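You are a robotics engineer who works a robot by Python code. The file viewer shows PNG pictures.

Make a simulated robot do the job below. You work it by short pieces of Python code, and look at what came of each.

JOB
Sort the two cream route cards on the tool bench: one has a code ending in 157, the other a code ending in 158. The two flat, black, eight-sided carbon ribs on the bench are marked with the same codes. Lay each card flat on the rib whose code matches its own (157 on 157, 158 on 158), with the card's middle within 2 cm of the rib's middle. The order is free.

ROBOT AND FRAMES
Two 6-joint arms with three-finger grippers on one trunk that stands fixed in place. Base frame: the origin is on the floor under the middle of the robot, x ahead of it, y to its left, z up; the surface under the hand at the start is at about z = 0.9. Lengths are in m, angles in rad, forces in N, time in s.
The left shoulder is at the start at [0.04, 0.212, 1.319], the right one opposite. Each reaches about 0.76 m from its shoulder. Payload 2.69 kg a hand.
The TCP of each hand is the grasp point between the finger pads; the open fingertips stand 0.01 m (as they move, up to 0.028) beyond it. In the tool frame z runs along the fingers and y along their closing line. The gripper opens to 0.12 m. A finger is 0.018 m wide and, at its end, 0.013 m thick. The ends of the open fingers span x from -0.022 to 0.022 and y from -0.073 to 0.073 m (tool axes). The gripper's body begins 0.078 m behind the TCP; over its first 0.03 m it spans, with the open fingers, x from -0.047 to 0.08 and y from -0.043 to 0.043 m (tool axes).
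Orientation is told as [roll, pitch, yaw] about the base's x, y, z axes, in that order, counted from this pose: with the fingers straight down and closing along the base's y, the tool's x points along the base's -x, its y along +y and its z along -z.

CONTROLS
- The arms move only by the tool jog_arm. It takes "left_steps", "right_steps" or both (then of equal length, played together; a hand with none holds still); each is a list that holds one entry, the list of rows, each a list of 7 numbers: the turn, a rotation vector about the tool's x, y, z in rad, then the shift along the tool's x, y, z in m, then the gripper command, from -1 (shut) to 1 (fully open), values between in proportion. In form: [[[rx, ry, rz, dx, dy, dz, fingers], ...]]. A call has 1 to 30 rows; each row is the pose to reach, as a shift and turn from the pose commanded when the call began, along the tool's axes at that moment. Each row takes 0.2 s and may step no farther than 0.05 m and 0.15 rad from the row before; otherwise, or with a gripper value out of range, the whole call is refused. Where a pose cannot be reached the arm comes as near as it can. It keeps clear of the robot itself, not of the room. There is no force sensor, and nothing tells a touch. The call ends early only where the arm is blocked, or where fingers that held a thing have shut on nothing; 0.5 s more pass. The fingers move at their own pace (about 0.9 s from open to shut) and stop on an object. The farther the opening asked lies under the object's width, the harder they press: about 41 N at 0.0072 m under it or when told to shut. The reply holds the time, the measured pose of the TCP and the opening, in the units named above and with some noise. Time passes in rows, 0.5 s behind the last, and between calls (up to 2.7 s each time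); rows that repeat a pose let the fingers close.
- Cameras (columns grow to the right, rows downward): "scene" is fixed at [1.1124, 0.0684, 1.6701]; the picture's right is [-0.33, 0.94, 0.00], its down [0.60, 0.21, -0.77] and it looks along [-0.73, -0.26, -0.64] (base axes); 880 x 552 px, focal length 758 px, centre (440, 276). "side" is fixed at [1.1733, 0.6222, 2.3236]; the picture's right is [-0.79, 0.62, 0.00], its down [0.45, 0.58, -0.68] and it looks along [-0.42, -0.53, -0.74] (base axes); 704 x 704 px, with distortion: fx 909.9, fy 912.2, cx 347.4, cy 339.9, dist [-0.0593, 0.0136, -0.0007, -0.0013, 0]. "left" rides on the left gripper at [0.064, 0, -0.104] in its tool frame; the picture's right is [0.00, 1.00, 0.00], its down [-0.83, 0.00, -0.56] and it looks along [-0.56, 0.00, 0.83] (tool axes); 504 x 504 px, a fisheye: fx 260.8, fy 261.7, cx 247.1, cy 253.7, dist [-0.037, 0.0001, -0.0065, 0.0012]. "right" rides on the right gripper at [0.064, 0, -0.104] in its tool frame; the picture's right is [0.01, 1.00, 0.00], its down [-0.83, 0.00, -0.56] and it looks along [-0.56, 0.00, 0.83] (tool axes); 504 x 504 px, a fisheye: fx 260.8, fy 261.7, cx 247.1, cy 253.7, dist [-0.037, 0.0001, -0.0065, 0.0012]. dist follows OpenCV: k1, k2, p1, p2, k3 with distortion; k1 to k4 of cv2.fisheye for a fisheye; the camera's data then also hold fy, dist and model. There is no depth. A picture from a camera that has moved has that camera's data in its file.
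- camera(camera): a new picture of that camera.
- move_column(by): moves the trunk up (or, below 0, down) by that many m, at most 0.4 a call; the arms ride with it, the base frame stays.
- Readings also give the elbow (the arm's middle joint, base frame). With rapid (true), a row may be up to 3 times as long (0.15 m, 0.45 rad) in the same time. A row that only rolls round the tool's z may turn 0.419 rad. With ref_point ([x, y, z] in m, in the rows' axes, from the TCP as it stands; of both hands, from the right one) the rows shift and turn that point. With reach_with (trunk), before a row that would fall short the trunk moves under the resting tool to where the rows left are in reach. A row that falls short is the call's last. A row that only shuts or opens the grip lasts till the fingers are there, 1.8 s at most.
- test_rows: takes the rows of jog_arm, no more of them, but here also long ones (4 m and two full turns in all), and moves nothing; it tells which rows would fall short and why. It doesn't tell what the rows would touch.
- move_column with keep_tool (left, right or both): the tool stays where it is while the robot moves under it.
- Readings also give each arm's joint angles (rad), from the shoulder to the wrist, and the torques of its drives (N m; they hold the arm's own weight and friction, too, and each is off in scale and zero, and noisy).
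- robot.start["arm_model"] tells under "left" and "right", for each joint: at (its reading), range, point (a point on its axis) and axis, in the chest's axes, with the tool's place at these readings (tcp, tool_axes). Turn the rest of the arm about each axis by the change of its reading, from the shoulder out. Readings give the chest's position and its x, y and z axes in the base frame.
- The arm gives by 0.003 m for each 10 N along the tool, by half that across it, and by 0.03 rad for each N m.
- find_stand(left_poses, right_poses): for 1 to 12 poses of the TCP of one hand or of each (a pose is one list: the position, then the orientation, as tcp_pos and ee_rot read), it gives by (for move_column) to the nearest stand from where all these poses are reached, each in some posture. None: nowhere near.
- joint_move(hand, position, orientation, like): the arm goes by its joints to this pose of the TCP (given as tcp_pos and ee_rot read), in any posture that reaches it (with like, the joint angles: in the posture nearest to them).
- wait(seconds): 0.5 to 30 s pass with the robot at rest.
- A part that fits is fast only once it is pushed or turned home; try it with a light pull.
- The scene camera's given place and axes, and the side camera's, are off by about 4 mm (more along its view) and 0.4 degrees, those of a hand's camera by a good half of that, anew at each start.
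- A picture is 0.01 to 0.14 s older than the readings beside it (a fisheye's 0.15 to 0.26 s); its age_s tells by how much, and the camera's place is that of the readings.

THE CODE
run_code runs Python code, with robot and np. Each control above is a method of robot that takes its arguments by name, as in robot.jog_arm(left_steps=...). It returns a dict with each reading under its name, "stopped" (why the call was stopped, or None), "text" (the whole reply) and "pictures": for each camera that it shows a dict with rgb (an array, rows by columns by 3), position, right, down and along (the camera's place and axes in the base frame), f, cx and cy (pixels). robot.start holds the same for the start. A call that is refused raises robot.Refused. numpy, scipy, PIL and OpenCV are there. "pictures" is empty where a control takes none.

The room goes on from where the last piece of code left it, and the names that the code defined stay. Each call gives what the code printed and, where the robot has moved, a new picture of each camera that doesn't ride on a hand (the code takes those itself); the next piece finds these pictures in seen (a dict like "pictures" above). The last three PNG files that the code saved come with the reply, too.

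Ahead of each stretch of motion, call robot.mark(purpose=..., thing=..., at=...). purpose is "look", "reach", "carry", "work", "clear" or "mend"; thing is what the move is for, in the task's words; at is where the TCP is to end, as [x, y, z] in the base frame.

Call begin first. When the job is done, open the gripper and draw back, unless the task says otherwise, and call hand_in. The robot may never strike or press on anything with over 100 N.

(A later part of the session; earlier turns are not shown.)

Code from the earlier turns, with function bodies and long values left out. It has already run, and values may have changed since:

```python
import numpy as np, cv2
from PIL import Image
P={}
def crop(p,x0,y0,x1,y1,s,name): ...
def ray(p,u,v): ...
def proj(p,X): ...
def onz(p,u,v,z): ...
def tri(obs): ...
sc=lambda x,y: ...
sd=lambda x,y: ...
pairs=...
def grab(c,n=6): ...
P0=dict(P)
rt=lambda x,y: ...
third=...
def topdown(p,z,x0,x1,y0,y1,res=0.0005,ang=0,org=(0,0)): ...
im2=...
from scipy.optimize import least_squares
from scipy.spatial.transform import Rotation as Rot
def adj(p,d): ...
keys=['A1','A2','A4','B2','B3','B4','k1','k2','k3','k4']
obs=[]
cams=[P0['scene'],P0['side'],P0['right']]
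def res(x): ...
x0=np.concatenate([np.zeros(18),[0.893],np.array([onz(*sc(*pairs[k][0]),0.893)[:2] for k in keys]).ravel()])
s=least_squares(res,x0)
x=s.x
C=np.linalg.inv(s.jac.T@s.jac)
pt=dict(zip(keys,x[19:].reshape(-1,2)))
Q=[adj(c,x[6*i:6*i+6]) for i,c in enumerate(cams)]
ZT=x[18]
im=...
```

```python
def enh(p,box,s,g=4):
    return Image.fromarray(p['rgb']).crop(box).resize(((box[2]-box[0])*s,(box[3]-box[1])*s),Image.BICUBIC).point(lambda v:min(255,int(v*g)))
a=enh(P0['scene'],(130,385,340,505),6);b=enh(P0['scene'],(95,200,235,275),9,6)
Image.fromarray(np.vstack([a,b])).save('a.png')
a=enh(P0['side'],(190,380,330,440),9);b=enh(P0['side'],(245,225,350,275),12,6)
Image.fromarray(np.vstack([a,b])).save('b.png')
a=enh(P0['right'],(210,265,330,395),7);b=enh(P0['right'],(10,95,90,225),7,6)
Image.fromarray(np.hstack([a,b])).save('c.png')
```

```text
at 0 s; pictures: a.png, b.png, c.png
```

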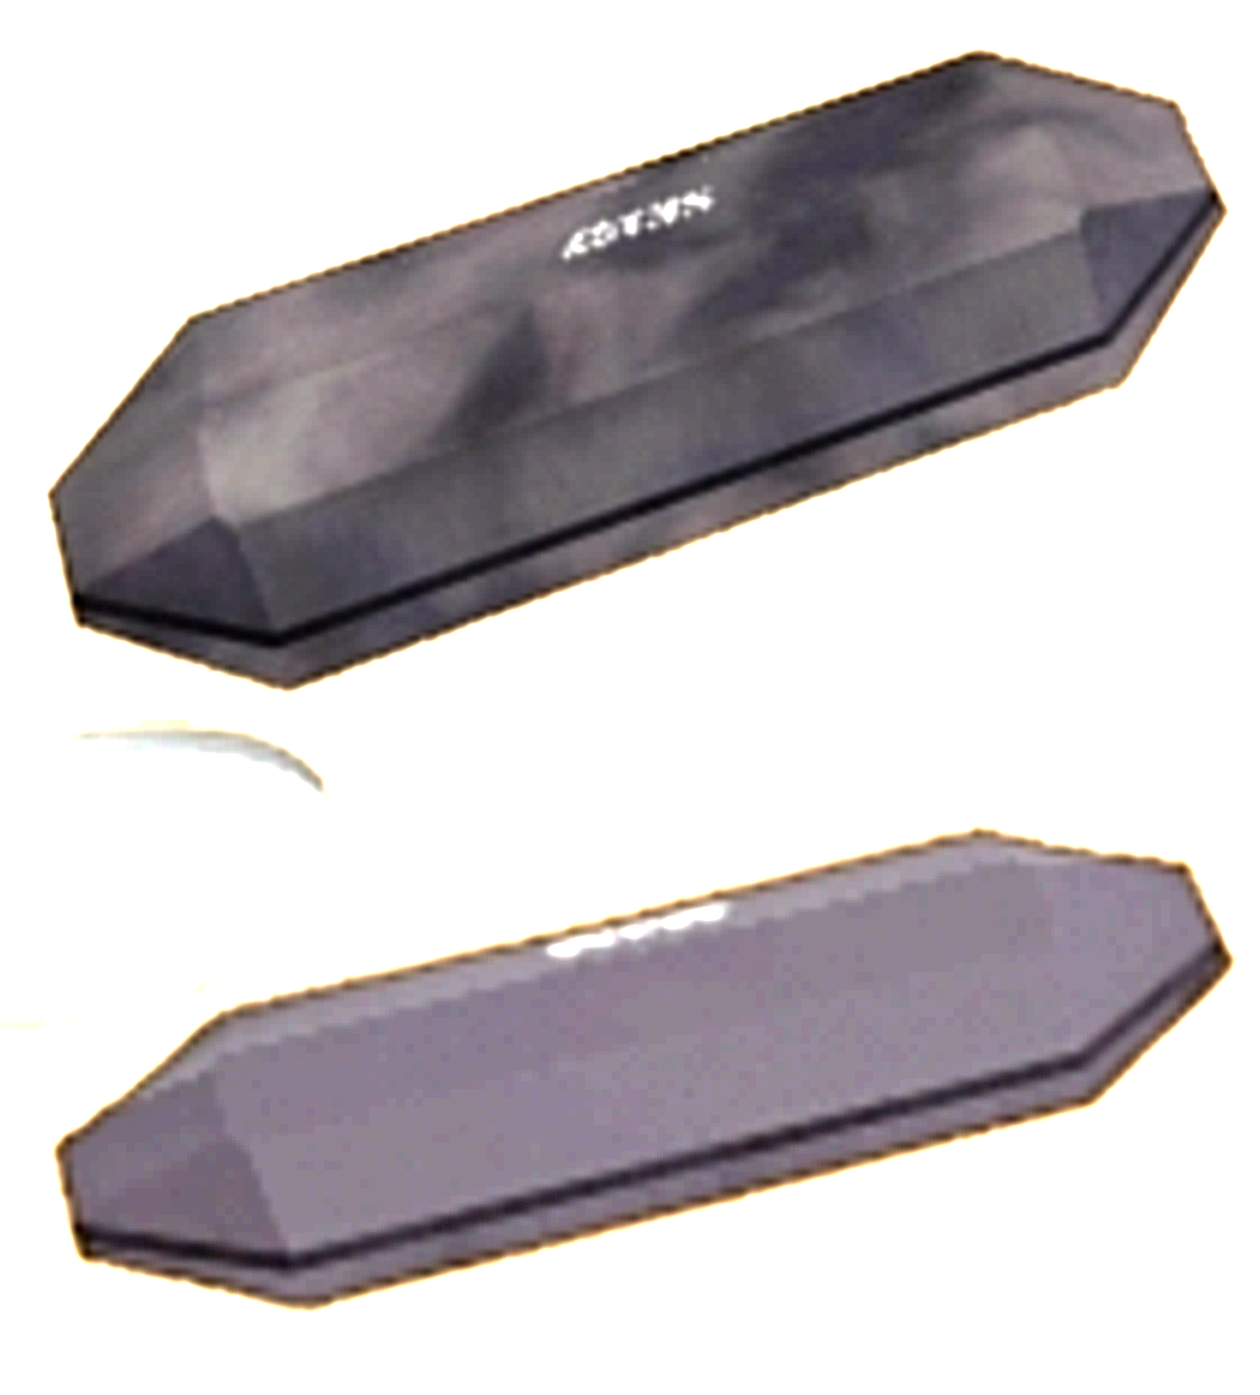

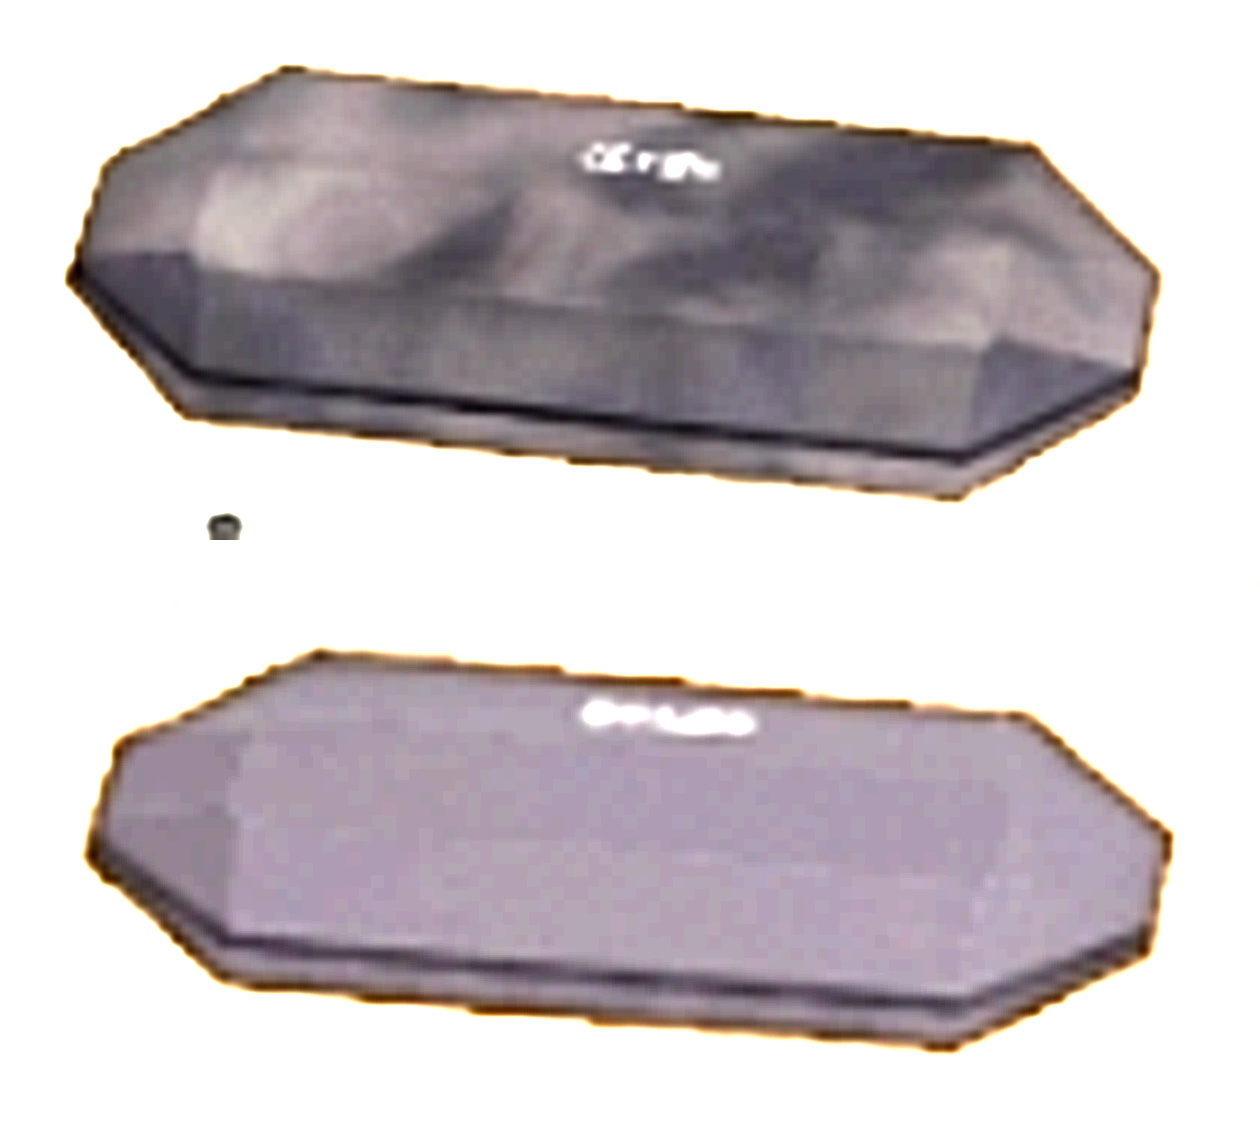

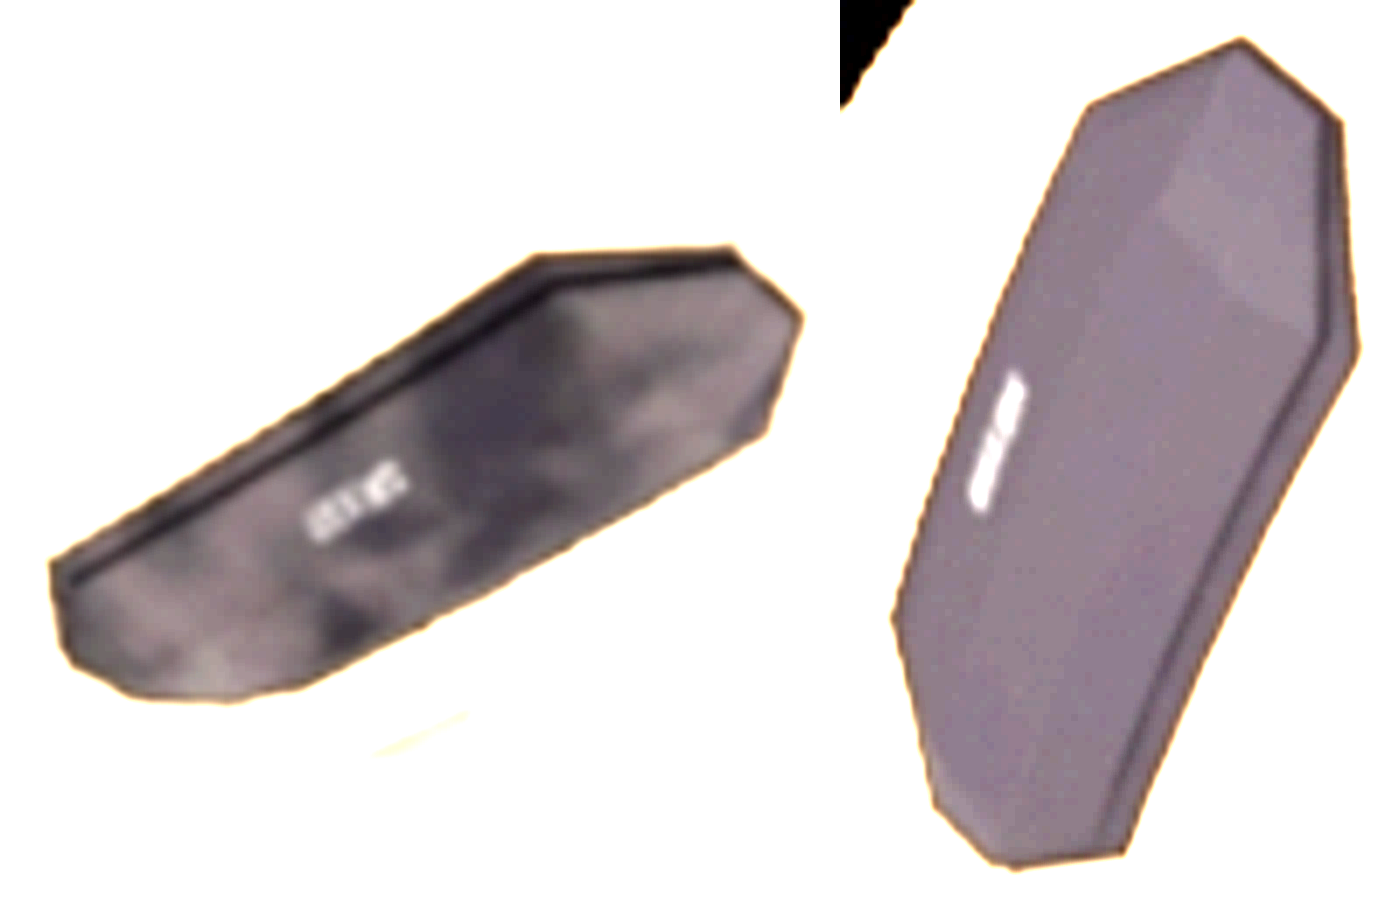

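```python
f1=lambda x,y:(0,130+x/6-.5,385+y/6-.5); f2=lambda x,y:(0,95+x/9-.5,200+(y-720)/9-.5)
g1=lambda x,y:(1,190+x/9-.5,380+y/9-.5); g2=lambda x,y:(1,245+x/12-.5,225+(y-540)/12-.5)
h1=lambda x,y:(2,210+x/7-.5,265+y/7-.5); h2=lambda x,y:(2,10+(x-840)/7-.5,95+y/7-.5)
a=np.radians(44.45);U=np.array([np.cos(a),np.sin(a),0]);V=np.array([np.sin(a),-np.cos(a),0])
def show(n,o,z):
    X=onz(Q[o[0]],o[1],o[2],z);print(n,X,'uv',round(X@U,4),round(X@V,4));return X
for n,o in [('+u far',f1(288,689)),('+u near',f1(1122,383)),('+u far',g1(186,418)),('+u near',g1(957,501)),('-u far',h1(49,562)),('-u near',h1(536,255)),
 ('end far+',f1(79,624)),('end near+',f1(1227,210))]: show('157 '+n,o,ZT)
for n,o in [('+u far',f2(305,1309)),('+u near',f2(1093,1101)),('+u far',g2(225,982)),('+u near',g2(953,1052)),('+u far',h2(1125,854)),('+u near',h2(1361,352)),('-u far',h2(891,620)),('-u near',h2(1089,104)),('-u far',g2(317,649)),('-u near',g2(1027,714))]: show('158 '+n,o,ZT+.001)
for h in [.015,.02,.025]:
    print(h)
    for n,o in [('top +u far',f1(238,523)),('top +u near',f1(1080,229)),('top -u far',f1(205,400)),('top +u far',g1(200,272)),('top +u near',g1(982,348)),('158 top -u far',f2(217,1058)),('158 top +u far',f2(250,1133))]: show(n,o,ZT+h)
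yaw=np.radians(-45.55)
for n,p in [('A',[0.437,-0.557,0.92]),('B',[0.47,-0.494,0.92]),('r157',[0.622,-0.373,0.94]),('r158',[0.281,-0.716,0.94])]:
    for back in [0,.03]:
      for pit in [0,-.1,-.2,-.3,-.4]:
        r=robot.find_stand(right_poses=[list(np.array(p)-back*V)+[0,pit,yaw]]);print(n,back,pit,r['text'])
```

```text
157 +u far [ 0.7173 -0.398   0.8977] uv 0.2333 0.7864
157 +u near [ 0.5964 -0.2762  0.8977] uv 0.2323 0.6148
157 +u far [ 0.7163 -0.3991  0.8977] uv 0.2319 0.7866
157 +u near [ 0.5962 -0.2778  0.8977] uv 0.2311 0.6158
157 -u far [ 0.651  -0.4687  0.8977] uv 0.1365 0.7905
157 -u near [ 0.5293 -0.346   0.8977] uv 0.1355 0.6176
157 end far+ [ 0.7181 -0.446   0.8977] uv 0.2003 0.8212
157 end near+ [ 0.5471 -0.2753  0.8977] uv 0.1977 0.5797
158 +u far [ 0.3653 -0.7289  0.8987] uv -0.2497 0.7761
158 +u near [ 0.264  -0.6284  0.8987] uv -0.2516 0.6334
158 +u far [ 0.3648 -0.7292  0.8987] uv -0.2503 0.776
158 +u near [ 0.2655 -0.6271  0.8987] uv -0.2496 0.6336
158 +u far [ 0.3663 -0.731   0.8987] uv -0.2504 0.7784
158 +u near [ 0.2649 -0.6284  0.8987] uv -0.2509 0.6341
158 -u far [ 0.2961 -0.8012  0.8987] uv -0.3497 0.7793
158 -u near [ 0.1941 -0.698   0.8987] uv -0.3502 0.6342
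158 -u far [ 0.295  -0.7992  0.8987] uv -0.3491 0.777
158 -u near [ 0.1949 -0.6967  0.8987] uv -0.3488 0.6339
0.015
top +u far [ 0.6953 -0.4206  0.9127] uv 0.2018 0.7872
top +u near [ 0.5729 -0.2959  0.9127] uv 0.2017 0.6125
top -u far [ 0.6718 -0.4447  0.9127] uv 0.1682 0.7879
top +u far [ 0.6973 -0.4206  0.9127] uv 0.2032 0.7886
top +u near [ 0.5739 -0.2985  0.9127] uv 0.2006 0.615
158 top -u far [ 0.3214 -0.7767  0.9127] uv -0.3145 0.7795
158 top +u far [ 0.3387 -0.7564  0.9127] uv -0.2879 0.7771
0.02
top +u far [ 0.698  -0.4174  0.9177] uv 0.206 0.7868
top +u near [ 0.5765 -0.2936  0.9177] uv 0.2059 0.6133
top -u far [ 0.6747 -0.4413  0.9177] uv 0.1726 0.7875
top +u far [ 0.699  -0.4169  0.9177] uv 0.207 0.7871
top +u near [ 0.576  -0.2952  0.9177] uv 0.2044 0.6141
158 top -u far [ 0.3266 -0.7712  0.9177] uv -0.3069 0.7792
158 top +u far [ 0.3438 -0.751   0.9177] uv -0.2805 0.7768
0.025
top +u far [ 0.7008 -0.4142  0.9227] uv 0.2102 0.7864
top +u near [ 0.58   -0.2912  0.9227] uv 0.2101 0.614
top -u far [ 0.6776 -0.438   0.9227] uv 0.177 0.7871
top +u far [ 0.7007 -0.4132  0.9227] uv 0.2108 0.7857
top +u near [ 0.5781 -0.292   0.9227] uv 0.2082 0.6133
158 top -u far [ 0.3318 -0.7656  0.9227] uv -0.2993 0.7789
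158 top +u far [ 0.3489 -0.7455  0.9227] uv -0.2731 0.7765
A 0 0 by: None
A 0 -0.1 by: -0.2
A 0 -0.2 by: -0.2
A 0 -0.3 by: -0.2
A 0 -0.4 by: -0.2
A 0.03 0 by: -0.2
A 0.03 -0.1 by: -0.2
A 0.03 -0.2 by: -0.2
A 0.03 -0.3 by: -0.2
A 0.03 -0.4 by: -0.1
B 0 0 by: None
B 0 -0.1 by: -0.2
B 0 -0.2 by: -0.2
B 0 -0.3 by: -0.2
B 0 -0.4 by: -0.2
B 0.03 0 by: -0.2
B 0.03 -0.1 by: -0.2
B 0.03 -0.2 by: -0.2
B 0.03 -0.3 by: -0.1
B 0.03 -0.4 by: -0.1
r157 0 0 by: None
r157 0 -0.1 by: None
r157 0 -0.2 by: None
r157 0 -0.3 by: None
r157 0 -0.4 by: None
r157 0.03 0 by: None
r157 0.03 -0.1 by: None
r157 0.03 -0.2 by: None
r157 0.03 -0.3 by: None
r157 0.03 -0.4 by: -0.2
r158 0 0 by: None
r158 0 -0.1 by: None
r158 0 -0.2 by: None
r158 0 -0.3 by: -0.1
r158 0 -0.4 by: -0.3
r158 0.03 0 by: None
r158 0.03 -0.1 by: None
r158 0.03 -0.2 by: -0.3
r158 0.03 -0.3 by: 0.0
r158 0.03 -0.4 by: 0.0
at 0 s; pictures: scene, side
```

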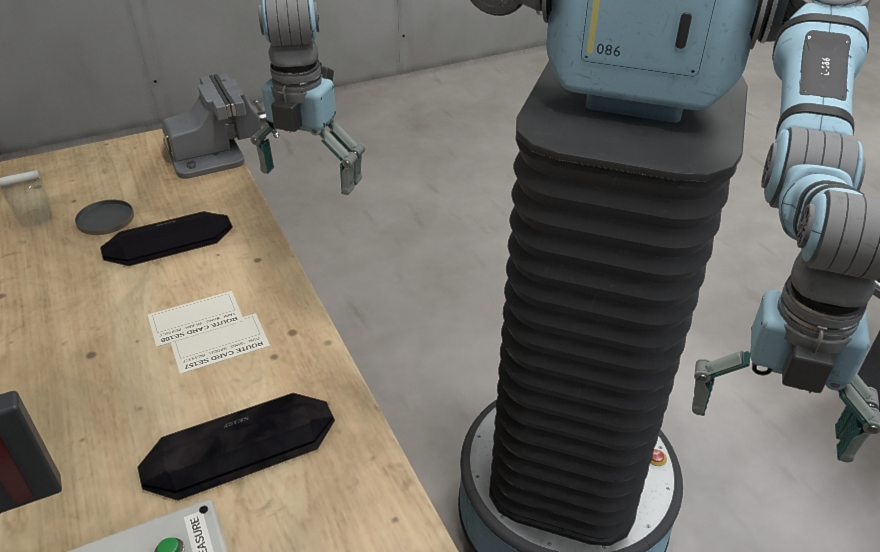

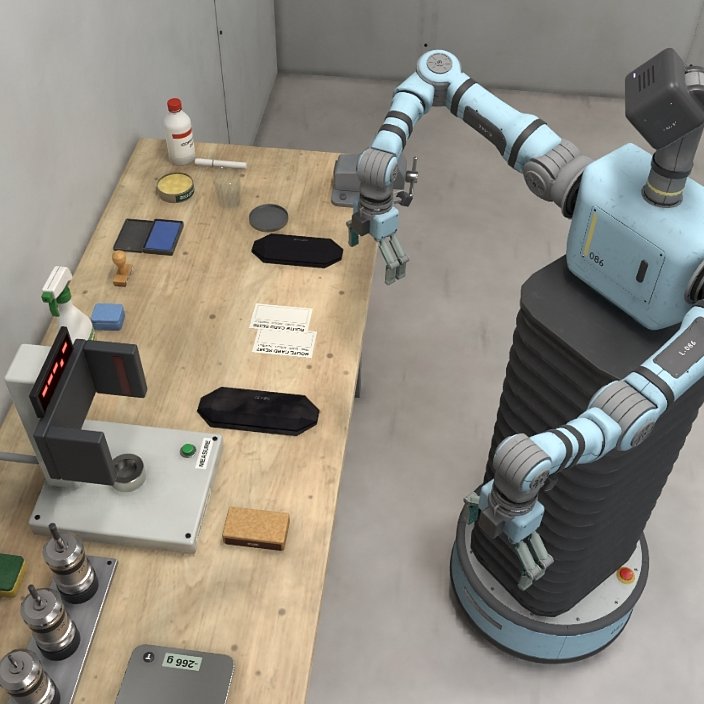

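```python
R0=np.diag([-1.,1,-1]);Z=np.array([0,0,1.])
def Rof(r,p,y): return Rot.from_euler('xyz',[r,p,y]).as_matrix()@R0
def W(u,v,z): return u*U+v*V+z*Z
cmd={'p':np.array([0.2974,-0.4118,1.0994]),'R':Rof(0,0,0),'g':1.0}
def row(p,R,g): return [float(t) for t in list(Rot.from_matrix(cmd['R'].T@R).as_rotvec())+list(cmd['R'].T@(p-cmd['p']))+[g]]
def test(poses,dz=0):
    return robot.test_rows(right_steps=[[row(p+dz*Z,R,1) for p,R in poses]])['text']
for n,u,v,z,pit in [('A',-.078,.703,.92,0),('A',-.078,.69,.92,0),('A',-.078,.67,.92,0),('158',-.3,.675,.935,0),('158',-.3,.662,.935,0),('158',-.3,.662,.935,-.05),('157',.184,.655,.935,-.2),('157',.184,.655,.935,-.25),('157',.184,.655,.935,-.3)]:
    R=Rof(0,pit,yaw);p=W(u,v,z);wr=p-0.22*R[:,2]
    print(n,v,pit,np.linalg.norm(wr+.17*Z-[.04,-.212,1.319]),test([(p,R)],.17))
```

```text
A 0.703 0 0.5254010644822484 right hand would fall short: row 1 (row 1: joint 1, 4 at its end (1 is at the shoulder); short by 0.006 m and 0.017 rad; another posture of the arm reaches the last pose; with reach_with the robot looks for a place from which the rows are in reach)
A 0.69 0 0.5124454927424945 every row is in reach
A 0.67 0 0.492518415811698 every row is in reach
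158 0.675 0 0.527388377035651 right hand would fall short: row 1 (row 1: the arm can't take that pose from this posture; short by 0.266 m and 0.75 rad; another posture of the arm reaches the last pose; with reach_with the robot looks for a place from which the rows are in reach)
158 0.662 0 0.5151898724793765 right hand would fall short: row 1 (row 1: the arm can't take that pose from this posture; short by 0.26 m and 0.75 rad; another posture of the arm reaches the last pose; with reach_with the robot looks for a place from which the rows are in reach)
158 0.662 -0.05 0.5049003938486026 right hand would fall short: row 1 (row 1: the arm can't take that pose from this posture; short by 0.261 m and 0.75 rad; another posture of the arm reaches the last pose; with reach_with the robot looks for a place from which the rows are in reach)
157 0.655 -0.2 0.5281439404892735 right hand would fall short: row 1 (row 1: joint 2 at its end (1 is at the shoulder); short by 0.176 m and 0.471 rad; another posture of the arm reaches the last pose; with reach_with the robot looks for a place from which the rows are in reach)
157 0.655 -0.25 0.519410074463428 right hand would fall short: row 1 (row 1: joint 2 at its end (1 is at the shoulder); short by 0.174 m and 0.471 rad; another posture of the arm reaches the last pose; with reach_with the robot looks for a place from which the rows are in reach)
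157 0.655 -0.3 0.5108767776614972 right hand would fall short: row 1 (row 1: joint 2 at its end (1 is at the shoulder); short by 0.173 m and 0.489 rad; another posture of the arm reaches the last pose; with reach_with the robot looks for a place from which the rows are in reach)
at 0 s; pictures: scene, side
```

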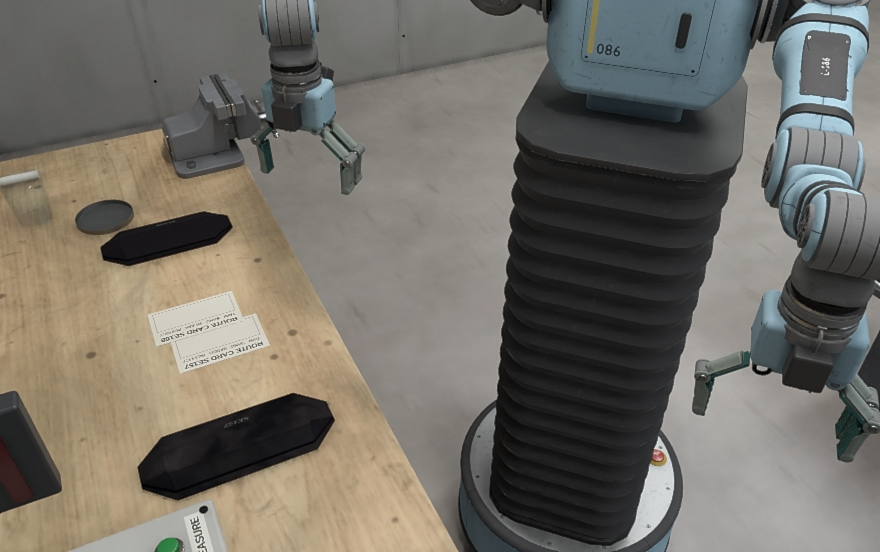

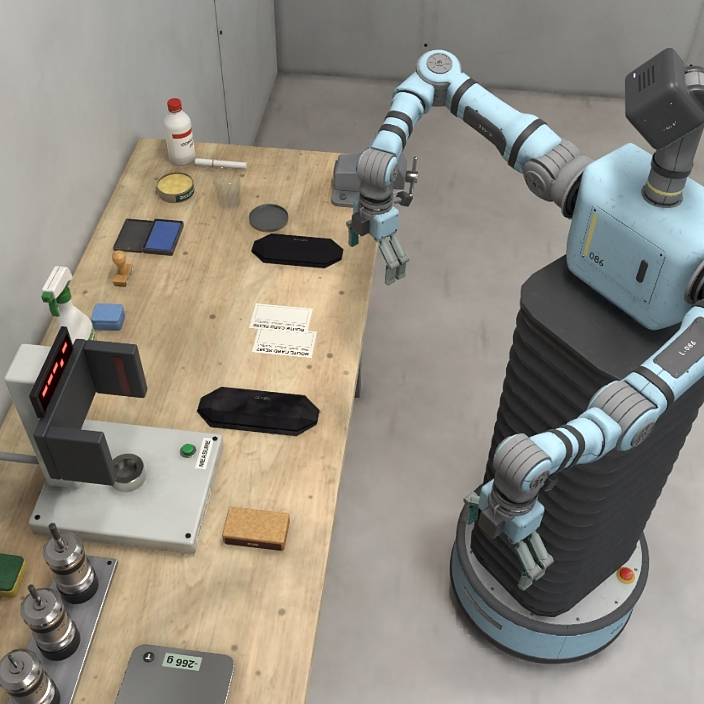

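```python
M=robot.start['arm_model']['right'];q_at=np.array(M['at']);rng=np.array(M['range']);idx=[0,1,3,4,5,6]
def fk(q,cz=1.3193,full=False):
    R=np.eye(3);t=np.zeros(3);pts=[];axs=[]
    for i in range(7):
        a=np.array(M['axis'][i]);p=np.array(M['point'][i])
        pts.append(R@p+t+[0,0,cz]);axs.append(R@a)
        if i==2: continue
        Ri=Rot.from_rotvec(a/np.linalg.norm(a)*(q[i]-q_at[i])).as_matrix()
        t=t+R@(p-Ri@p);R=R@Ri
    p=R@np.array(M['tcp'])+t+[0,0,cz];Rt=R@np.array(M['tool_axes']).T
    return (p,Rt,np.array(pts),np.array(axs)) if full else (p,Rt)
def ik(p,R,q0,cz):
    def f(x):
        q=np.zeros(7);q[idx]=x;pp,RR=fk(q,cz)
        return np.concatenate([pp-p,0.2*Rot.from_matrix(RR@R.T).as_rotvec()])
    s=least_squares(f,np.clip(np.array(q0)[idx],rng[idx,0]+1e-4,rng[idx,1]-1e-4),bounds=(rng[idx,0],rng[idx,1]))
    q=np.zeros(7);q[idx]=s.x;return q,np.linalg.norm(s.fun)
def allik(p,R,cz,n=14):
    out=[];r=np.random.default_rng(0)
    for i in range(n):
        q,e=ik(p,R,r.uniform(rng[:,0],rng[:,1]),cz)
        if e<5e-4 and not any(np.abs(q-o).max()<.05 for o in out): out.append(q)
    return out
for cz in [1.17]:
  for n,u,v,z,pit in [('Apre',-.078,.668,.98,0),('A',-.078,.668,.92,0),('158',-.3,.667,.935,0),('B',-.01,.645,.92,0),('157',.184,.655,.935,-.2)]:
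    print(n)
    for q in allik(W(u,v,z),Rof(0,pit,yaw),cz): print('   ',q,'elbow',fk(q,cz,True)[2][3])
```

```text
Apre
    [-0.87    2.3312  0.      1.0222 -0.5409  1.1373 -2.776 ] elbow [ 0.2121 -0.4242  1.2792]
    [-0.8693  2.3311  0.      1.0235  2.6001 -1.1365  0.3664] elbow [ 0.212  -0.4242  1.2793]
A
    [ 0.8705  0.8105  0.      1.0228 -2.6006  2.0061 -2.7758] elbow [ 0.2121 -0.4244  1.0613]
    [ 0.8699  0.8106  0.      1.0236  0.5416 -2.006   0.3664] elbow [ 0.212  -0.4244  1.0612]
    [-1.0305  2.3311  0.      1.0225 -0.4615  0.9923 -2.8145] elbow [ 0.2272 -0.4242  1.2503]
    [-1.0299  2.331   0.      1.0238  2.6794 -0.9914  0.3278] elbow [ 0.2272 -0.4243  1.2504]
158
    [ 0.68    1.2729  0.      0.6803  0.8658 -1.7908 -0.0705] elbow [ 0.1154 -0.4921  1.1208]
B
    [-1.0361  2.4871  0.      1.1304 -0.4005  0.9203 -2.6788] elbow [ 0.254  -0.3903  1.2648]
157
    [ 1.2986  0.1867  0.      0.5141 -0.0656 -1.6539  0.6083] elbow [ 0.3246 -0.2664  1.1195]
at 0 s; pictures: none, as the robot has not moved
```

```python
qL=np.array([0.8,0.8,0,0.9,0.5,-1.8,0.4])
for cz in [1.319,1.27,1.25,1.23,1.21]:
  print('cz',cz)
  for n,u,v,z,pit,dy in [('Apre',-.078,.668,.96,0,0),('A',-.078,.668,.92,0,0),('158pre',-.3,.667,.96,0,0),('158',-.3,.667,.936,0,0),('Bpre',-.01,.645,.95,0,0),('B',-.01,.645,.92,0,0),('157',.184,.652,.937,-.2,0),('157y',.170,.654,.937,-.16,.3)]:
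    q,e=ik(W(u,v,z),Rof(0,pit,yaw+dy),qL,cz);print('   ',n,q,round(e,4))
crop(P0['right'],30,190,170,340,7,'a.png');crop(P0['right'],330,185,470,345,7,'b.png')
```

```text
cz 1.319
    Apre [ 0.731   0.7371  0.      0.8256  0.5282 -1.6881  0.3183] 0.0
    A [ 0.7524  0.6926  0.      0.6467  0.4854 -1.5344  0.26  ] 0.0
    158pre [ 0.791   1.0863  0.      0.21    0.683  -1.3896 -0.2776] 0.0023
    158 [ 0.7207  1.0621  0.      0.2101  0.7357 -1.3239 -0.2713] 0.007
    Bpre [ 0.7311  0.5906  0.      0.9257  0.4337 -1.7334  0.4489] 0.0
    B [ 0.7306  0.5646  0.      0.8123  0.4106 -1.6227  0.4176] 0.0
    157 [ 1.156   0.1715  0.      0.2099 -0.0536 -1.1701  0.6582] 0.012
    157y [ 1.1546  0.2201  0.      0.2099  0.044  -1.1885  0.2881] 0.0093
cz 1.27
    Apre [ 0.7656  0.7802  0.      0.9516  0.5543 -1.8412  0.3577] 0.0
    A [ 0.7333  0.746   0.      0.8545  0.535  -1.7181  0.3278] 0.0
    158pre [ 0.5944  1.1828  0.      0.5378  0.8742 -1.5886 -0.1241] 0.0
    158 [ 0.671   1.1334  0.      0.404   0.7905 -1.5103 -0.1921] 0.0
    Bpre [ 0.7705  0.6257  0.      1.0484  0.4586 -1.8897  0.4823] 0.0
    B [ 0.7414  0.6054  0.      0.9809  0.4453 -1.7968  0.4643] 0.0
    157 [ 1.2504  0.1751  0.      0.21   -0.0649 -1.294   0.6452] 0.0028
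    157y [ 1.2501  0.2256  0.      0.2097  0.0267 -1.3132  0.2812] 0.0002
cz 1.25
    Apre [ 0.7935  0.7934  0.      0.9844  0.5563 -1.8983  0.3655] 0.0
    A [ 0.7453  0.7643  0.      0.9089  0.547  -1.7815  0.3451] 0.0
    158pre [ 0.5796  1.2169  0.      0.6018  0.9056 -1.642  -0.0919] 0.0
    158 [ 0.6014  1.1752  0.      0.5213  0.8646 -1.5773 -0.1326] 0.0
    Bpre [ 0.7974  0.6368  0.      1.082   0.4633 -1.9479  0.4901] 0.0
    B [ 0.7592  0.6194  0.      1.0283  0.455  -1.8595  0.4771] 0.0
    157 [ 1.2807  0.1764  0.      0.228  -0.0685 -1.3516  0.6394] 0.0
    157y [ 1.1795  0.231   0.      0.4448  0.0426 -1.4801  0.2871] 0.0
cz 1.23
    Apre [ 0.8284  0.8036  0.      1.0082  0.5523 -1.9532  0.3685] 0.0
    A [ 0.7656  0.7802  0.      0.9516  0.5543 -1.8412  0.3577] 0.0
    158pre [ 0.5929  1.2445  0.      0.6439  0.9134 -1.6941 -0.0734] 0.0
    158 [ 0.5801  1.2106  0.      0.5911  0.9013 -1.6316 -0.0972] 0.0
    Bpre [ 0.83    0.6457  0.      1.1074  0.4639 -2.0035  0.4944] 0.0
    B [ 0.7832  0.6315  0.      1.0662  0.4614 -1.9191  0.4866] 0.0
    157 [ 1.2247  0.18    0.      0.4329 -0.0565 -1.5011  0.6298] 0.0
    157y [ 1.1771  0.2345  0.      0.5326  0.0447 -1.5657  0.288 ] 0.0
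cz 1.21
    Apre [ 0.8699  0.8105  0.      1.0237  0.5416 -2.0061  0.3664] 0.0
    A [ 0.7935  0.7934  0.      0.9844  0.5563 -1.8983  0.3655] 0.0
    158pre [ 0.6325  1.2642  0.      0.6698  0.8965 -1.7481 -0.0671] 0.0
    158 [ 0.5881  1.2396  0.      0.6369  0.9137 -1.6836 -0.0761] 0.0
    Bpre [ 0.8739  0.6567  0.      1.081   0.4687 -2.0071  0.4776] 0.0104
    B [ 0.813   0.6415  0.      1.0957  0.4641 -1.976   0.4927] 0.0
    157 [ 1.229   0.1822  0.      0.5067 -0.056  -1.5789  0.6231] 0.0
    157y [ 1.1909  0.2372  0.      0.5866  0.0433 -1.6332  0.287 ] 0.0
at 0 s; pictures: a.png, b.png
```

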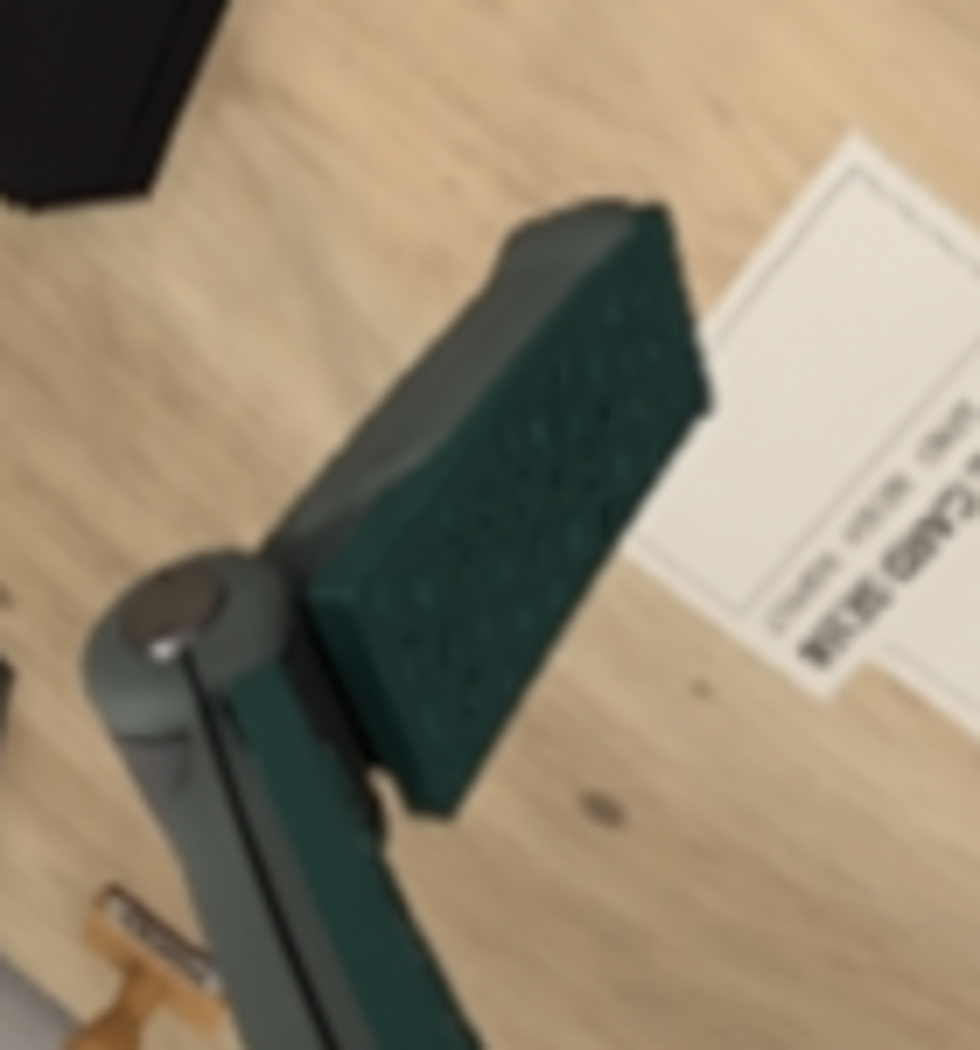

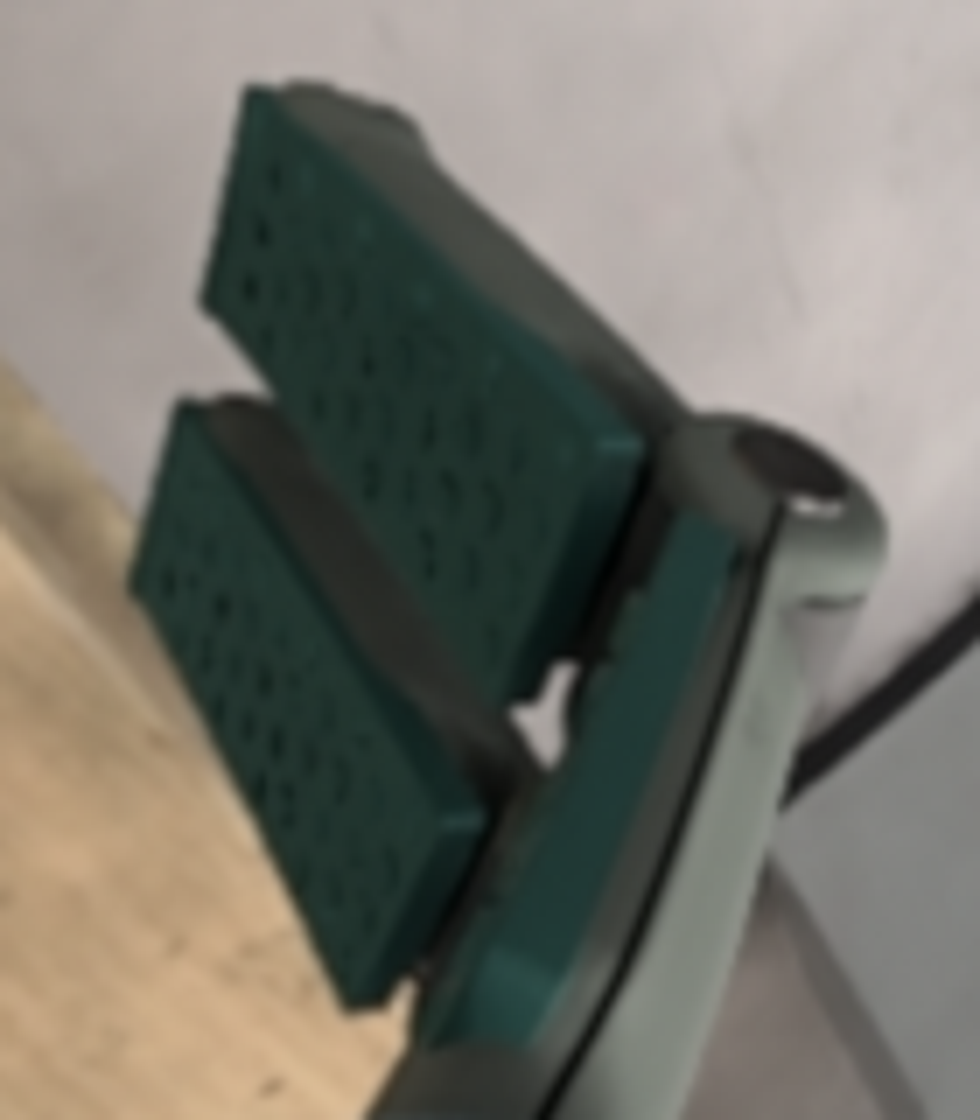

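```python
cA=np.append((pt['A2']+pt['A4'])/2,0);cB=np.append((pt['B2']+pt['B4'])/2,0);print(cA@U,cA@V,cB@U,cB@V)
pre=W(cA@U,0.667,0.975)
q1,e=ik(pre,Rof(0,0,yaw),qL,1.24);print(q1,e)
for s_ in np.linspace(0,1,9):
    p,R,pts,_=fk(q_at+(q1-q_at)*s_,1.24,True);print(p,R[:,2],pts[3])
```

```text
-0.07799579127613755 0.7032796306196858 -0.010259285604273362 0.6823061180300355
[ 0.832   0.8076  0.      1.0224  0.5564 -1.9696  0.374 ] 3.7637547246907464e-07
[ 0.2972 -0.4117  1.0204] [ 0.0009 -0.0001 -1.    ] [ 0.0816 -0.4956  1.3068]
[ 0.3308 -0.46    1.0332] [ 0.1286 -0.0635 -0.9897] [ 0.0701 -0.5027  1.2752]
[ 0.3522 -0.5054  1.0416] [ 0.2096 -0.1223 -0.9701] [ 0.0675 -0.505   1.2417]
[ 0.3643 -0.5435  1.0423] [ 0.2453 -0.1656 -0.9552] [ 0.0739 -0.5026  1.2087]
[ 0.3714 -0.5703  1.0341] [ 0.2428 -0.1842 -0.9524] [ 0.0891 -0.4956  1.1786]
[ 0.3775 -0.5829  1.019 ] [ 0.2108 -0.1729 -0.9621] [ 0.1118 -0.4839  1.1536]
[ 0.3858 -0.5799  1.0008] [ 0.157  -0.1326 -0.9787] [ 0.1406 -0.4679  1.1354]
[ 0.3973 -0.5618  0.9845] [ 0.0861 -0.0707 -0.9938] [ 0.1735 -0.4478  1.1253]
[ 0.4114 -0.5308  0.975 ] [ 0.  0. -1.] [ 0.2082 -0.4238  1.1243]
at 0 s; pictures: none, as the robot has not moved
```

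```python
robot.mark(purpose='reach',thing='route card 158',at=[float(t) for t in W(cA@U,0.667,0.92)])
r=robot.move_column(by=-0.08);print(r['text'])
P1=grab('right',4)
r=robot.joint_move(hand='right',position=[float(t) for t in pre],orientation=[0,0,float(yaw)],like=[float(t) for t in q1]);print(r['text'])
cmd.update(p=pre.copy(),R=Rof(0,0,yaw))
robot.camera(camera='right')
P2=grab('right',8)
crop(P2,0,0,504,400,3,'a.png')
```

```text
t: 1.5
left_tcp_pos: [0.5528, 0.2125, 1.0182]
left_ee_rot: [0.002, 0.002, 0.001]
left_width: 0.12
left_joint angles: [1.215, 0.0, 0.0, 0.796, 0.0, -2.011, 0.0]
left_joint torques: [12.02, -0.8, -0.24, 4.83, 0.0, 0.01, -0.01]
left_elbow: [0.321, 0.2109, 1.1637]
right_tcp_pos: [0.2988, -0.4119, 1.0183]
right_ee_rot: [0.003, 0.0, 0.0]
right_width: 0.1199
right_joint angles: [-0.202, 1.826, 0.0, 2.056, 1.702, -1.272, 0.49]
right_joint torques: [5.92, 10.86, -0.16, -0.39, -0.1, 0.12, 0.05]
right_elbow: [0.0821, -0.4943, 1.3036]
trunk travel left (down, up): [-0.366, 0.132]
chest position: [0.0001, -0.0, 1.2386]
chest axes: [[1.0, 0.0, -0.0001], [0.0, 1.0, 0.0001], [0.0001, -0.0001, 1.0]]
t: 3.5
left_tcp_pos: [0.5527, 0.2122, 1.0177]
left_ee_rot: [0.002, 0.0, 0.001]
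left_width: 0.12
left_joint angles: [1.215, 0.0, 0.0, 0.796, 0.0, -2.011, 0.0]
left_joint torques: [12.61, -0.2, -0.37, 4.84, 0.01, -0.12, 0.0]
left_elbow: [0.3258, 0.2112, 1.1624]
right_tcp_pos: [0.4118, -0.5321, 0.9746]
right_ee_rot: [-0.001, -0.001, -0.797]
right_width: 0.1199
right_joint angles: [0.833, 0.808, 0.0, 1.031, 0.557, -1.976, 0.38]
right_joint torques: [10.94, 9.16, -0.07, 4.73, 0.02, 0.14, 0.04]
right_elbow: [0.2082, -0.4242, 1.1237]
trunk travel left (down, up): [-0.366, 0.132]
chest position: [-0.0, -0.0002, 1.2381]
chest axes: [[1.0, 0.0002, 0.0], [-0.0002, 1.0, 0.0002], [0.0, -0.0002, 1.0]]
at 4 s; pictures: scene, side, a.png
```

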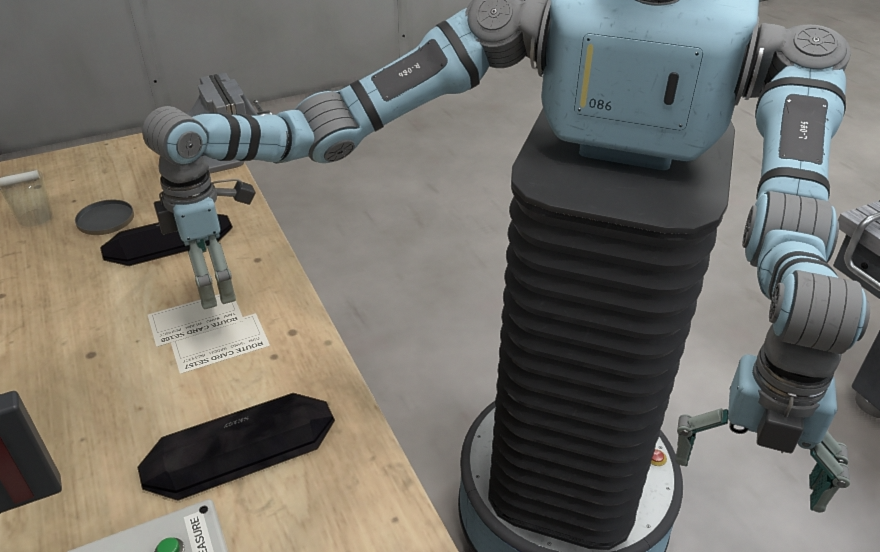

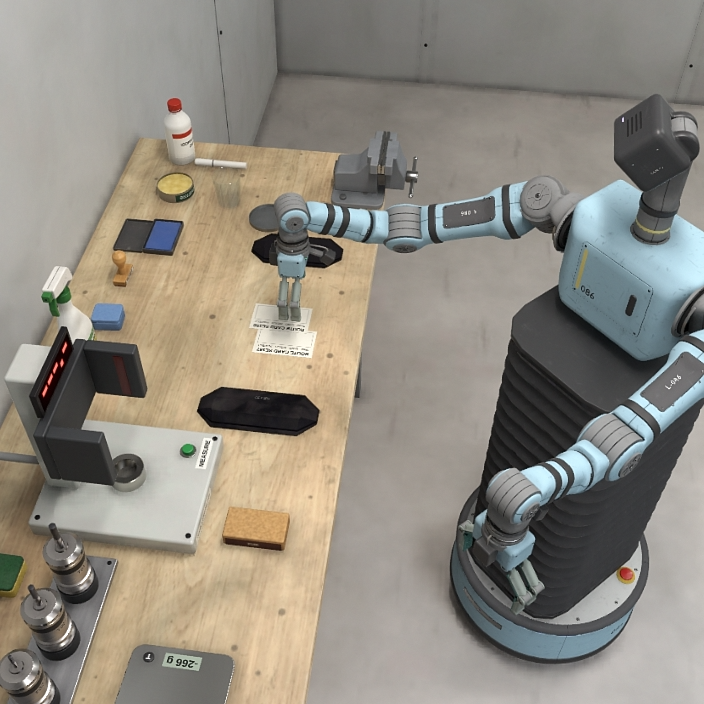

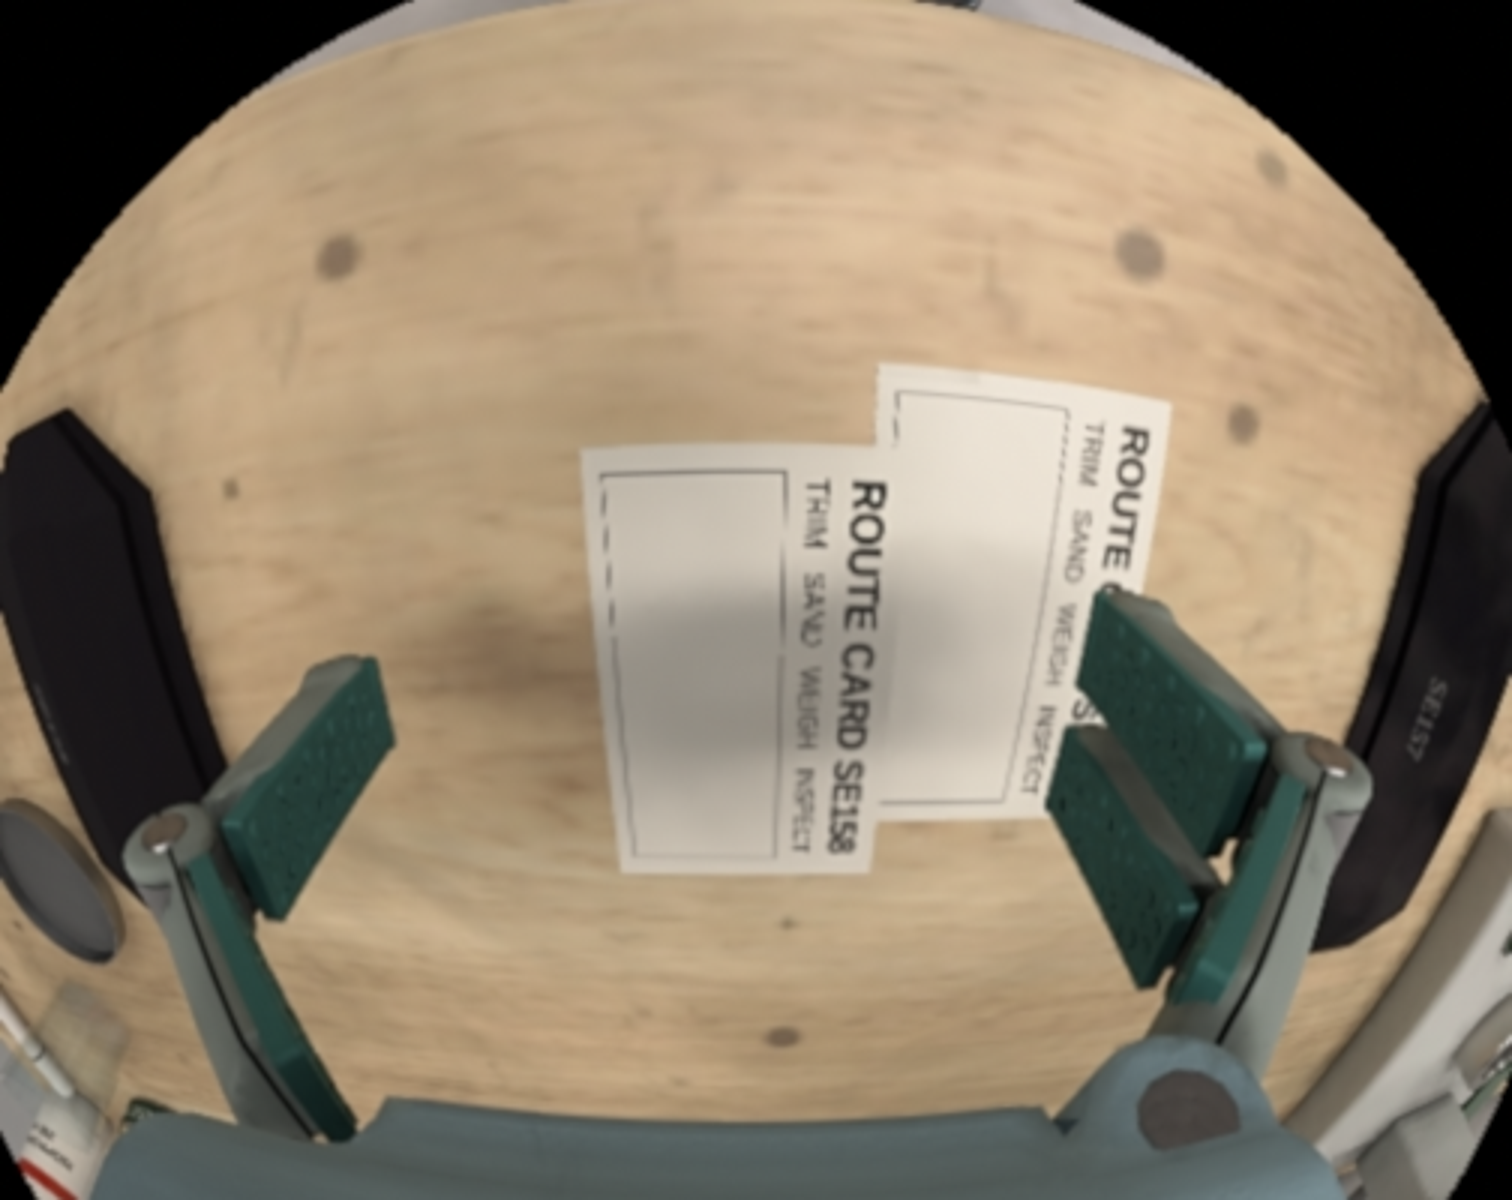

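```python
crop(P1,0,0,504,400,3,'a.png')
print({k:v for k,v in P2.items() if k!='rgb'})
r=robot.camera(camera='right');print(r.keys())
```

```text
{'position': array([ 0.368 , -0.4858,  1.0778]), 'right': array([ 0.7125,  0.7016, -0.0013]), 'down': array([ 0.5823, -0.5904,  0.559 ]), 'along': array([ 0.3914, -0.399 , -0.8291]), 'f': 260.8, 'cx': 247.1, 'cy': 253.7, 'fy': 261.7, 'dist': array([-0.037 ,  0.0001, -0.0065,  0.0012]), 'model': 'fisheye', 'age_s': 0.168}
dict_keys(['stopped', 'text', 'taken', 'pictures'])
at 4 s; pictures: a.png
```

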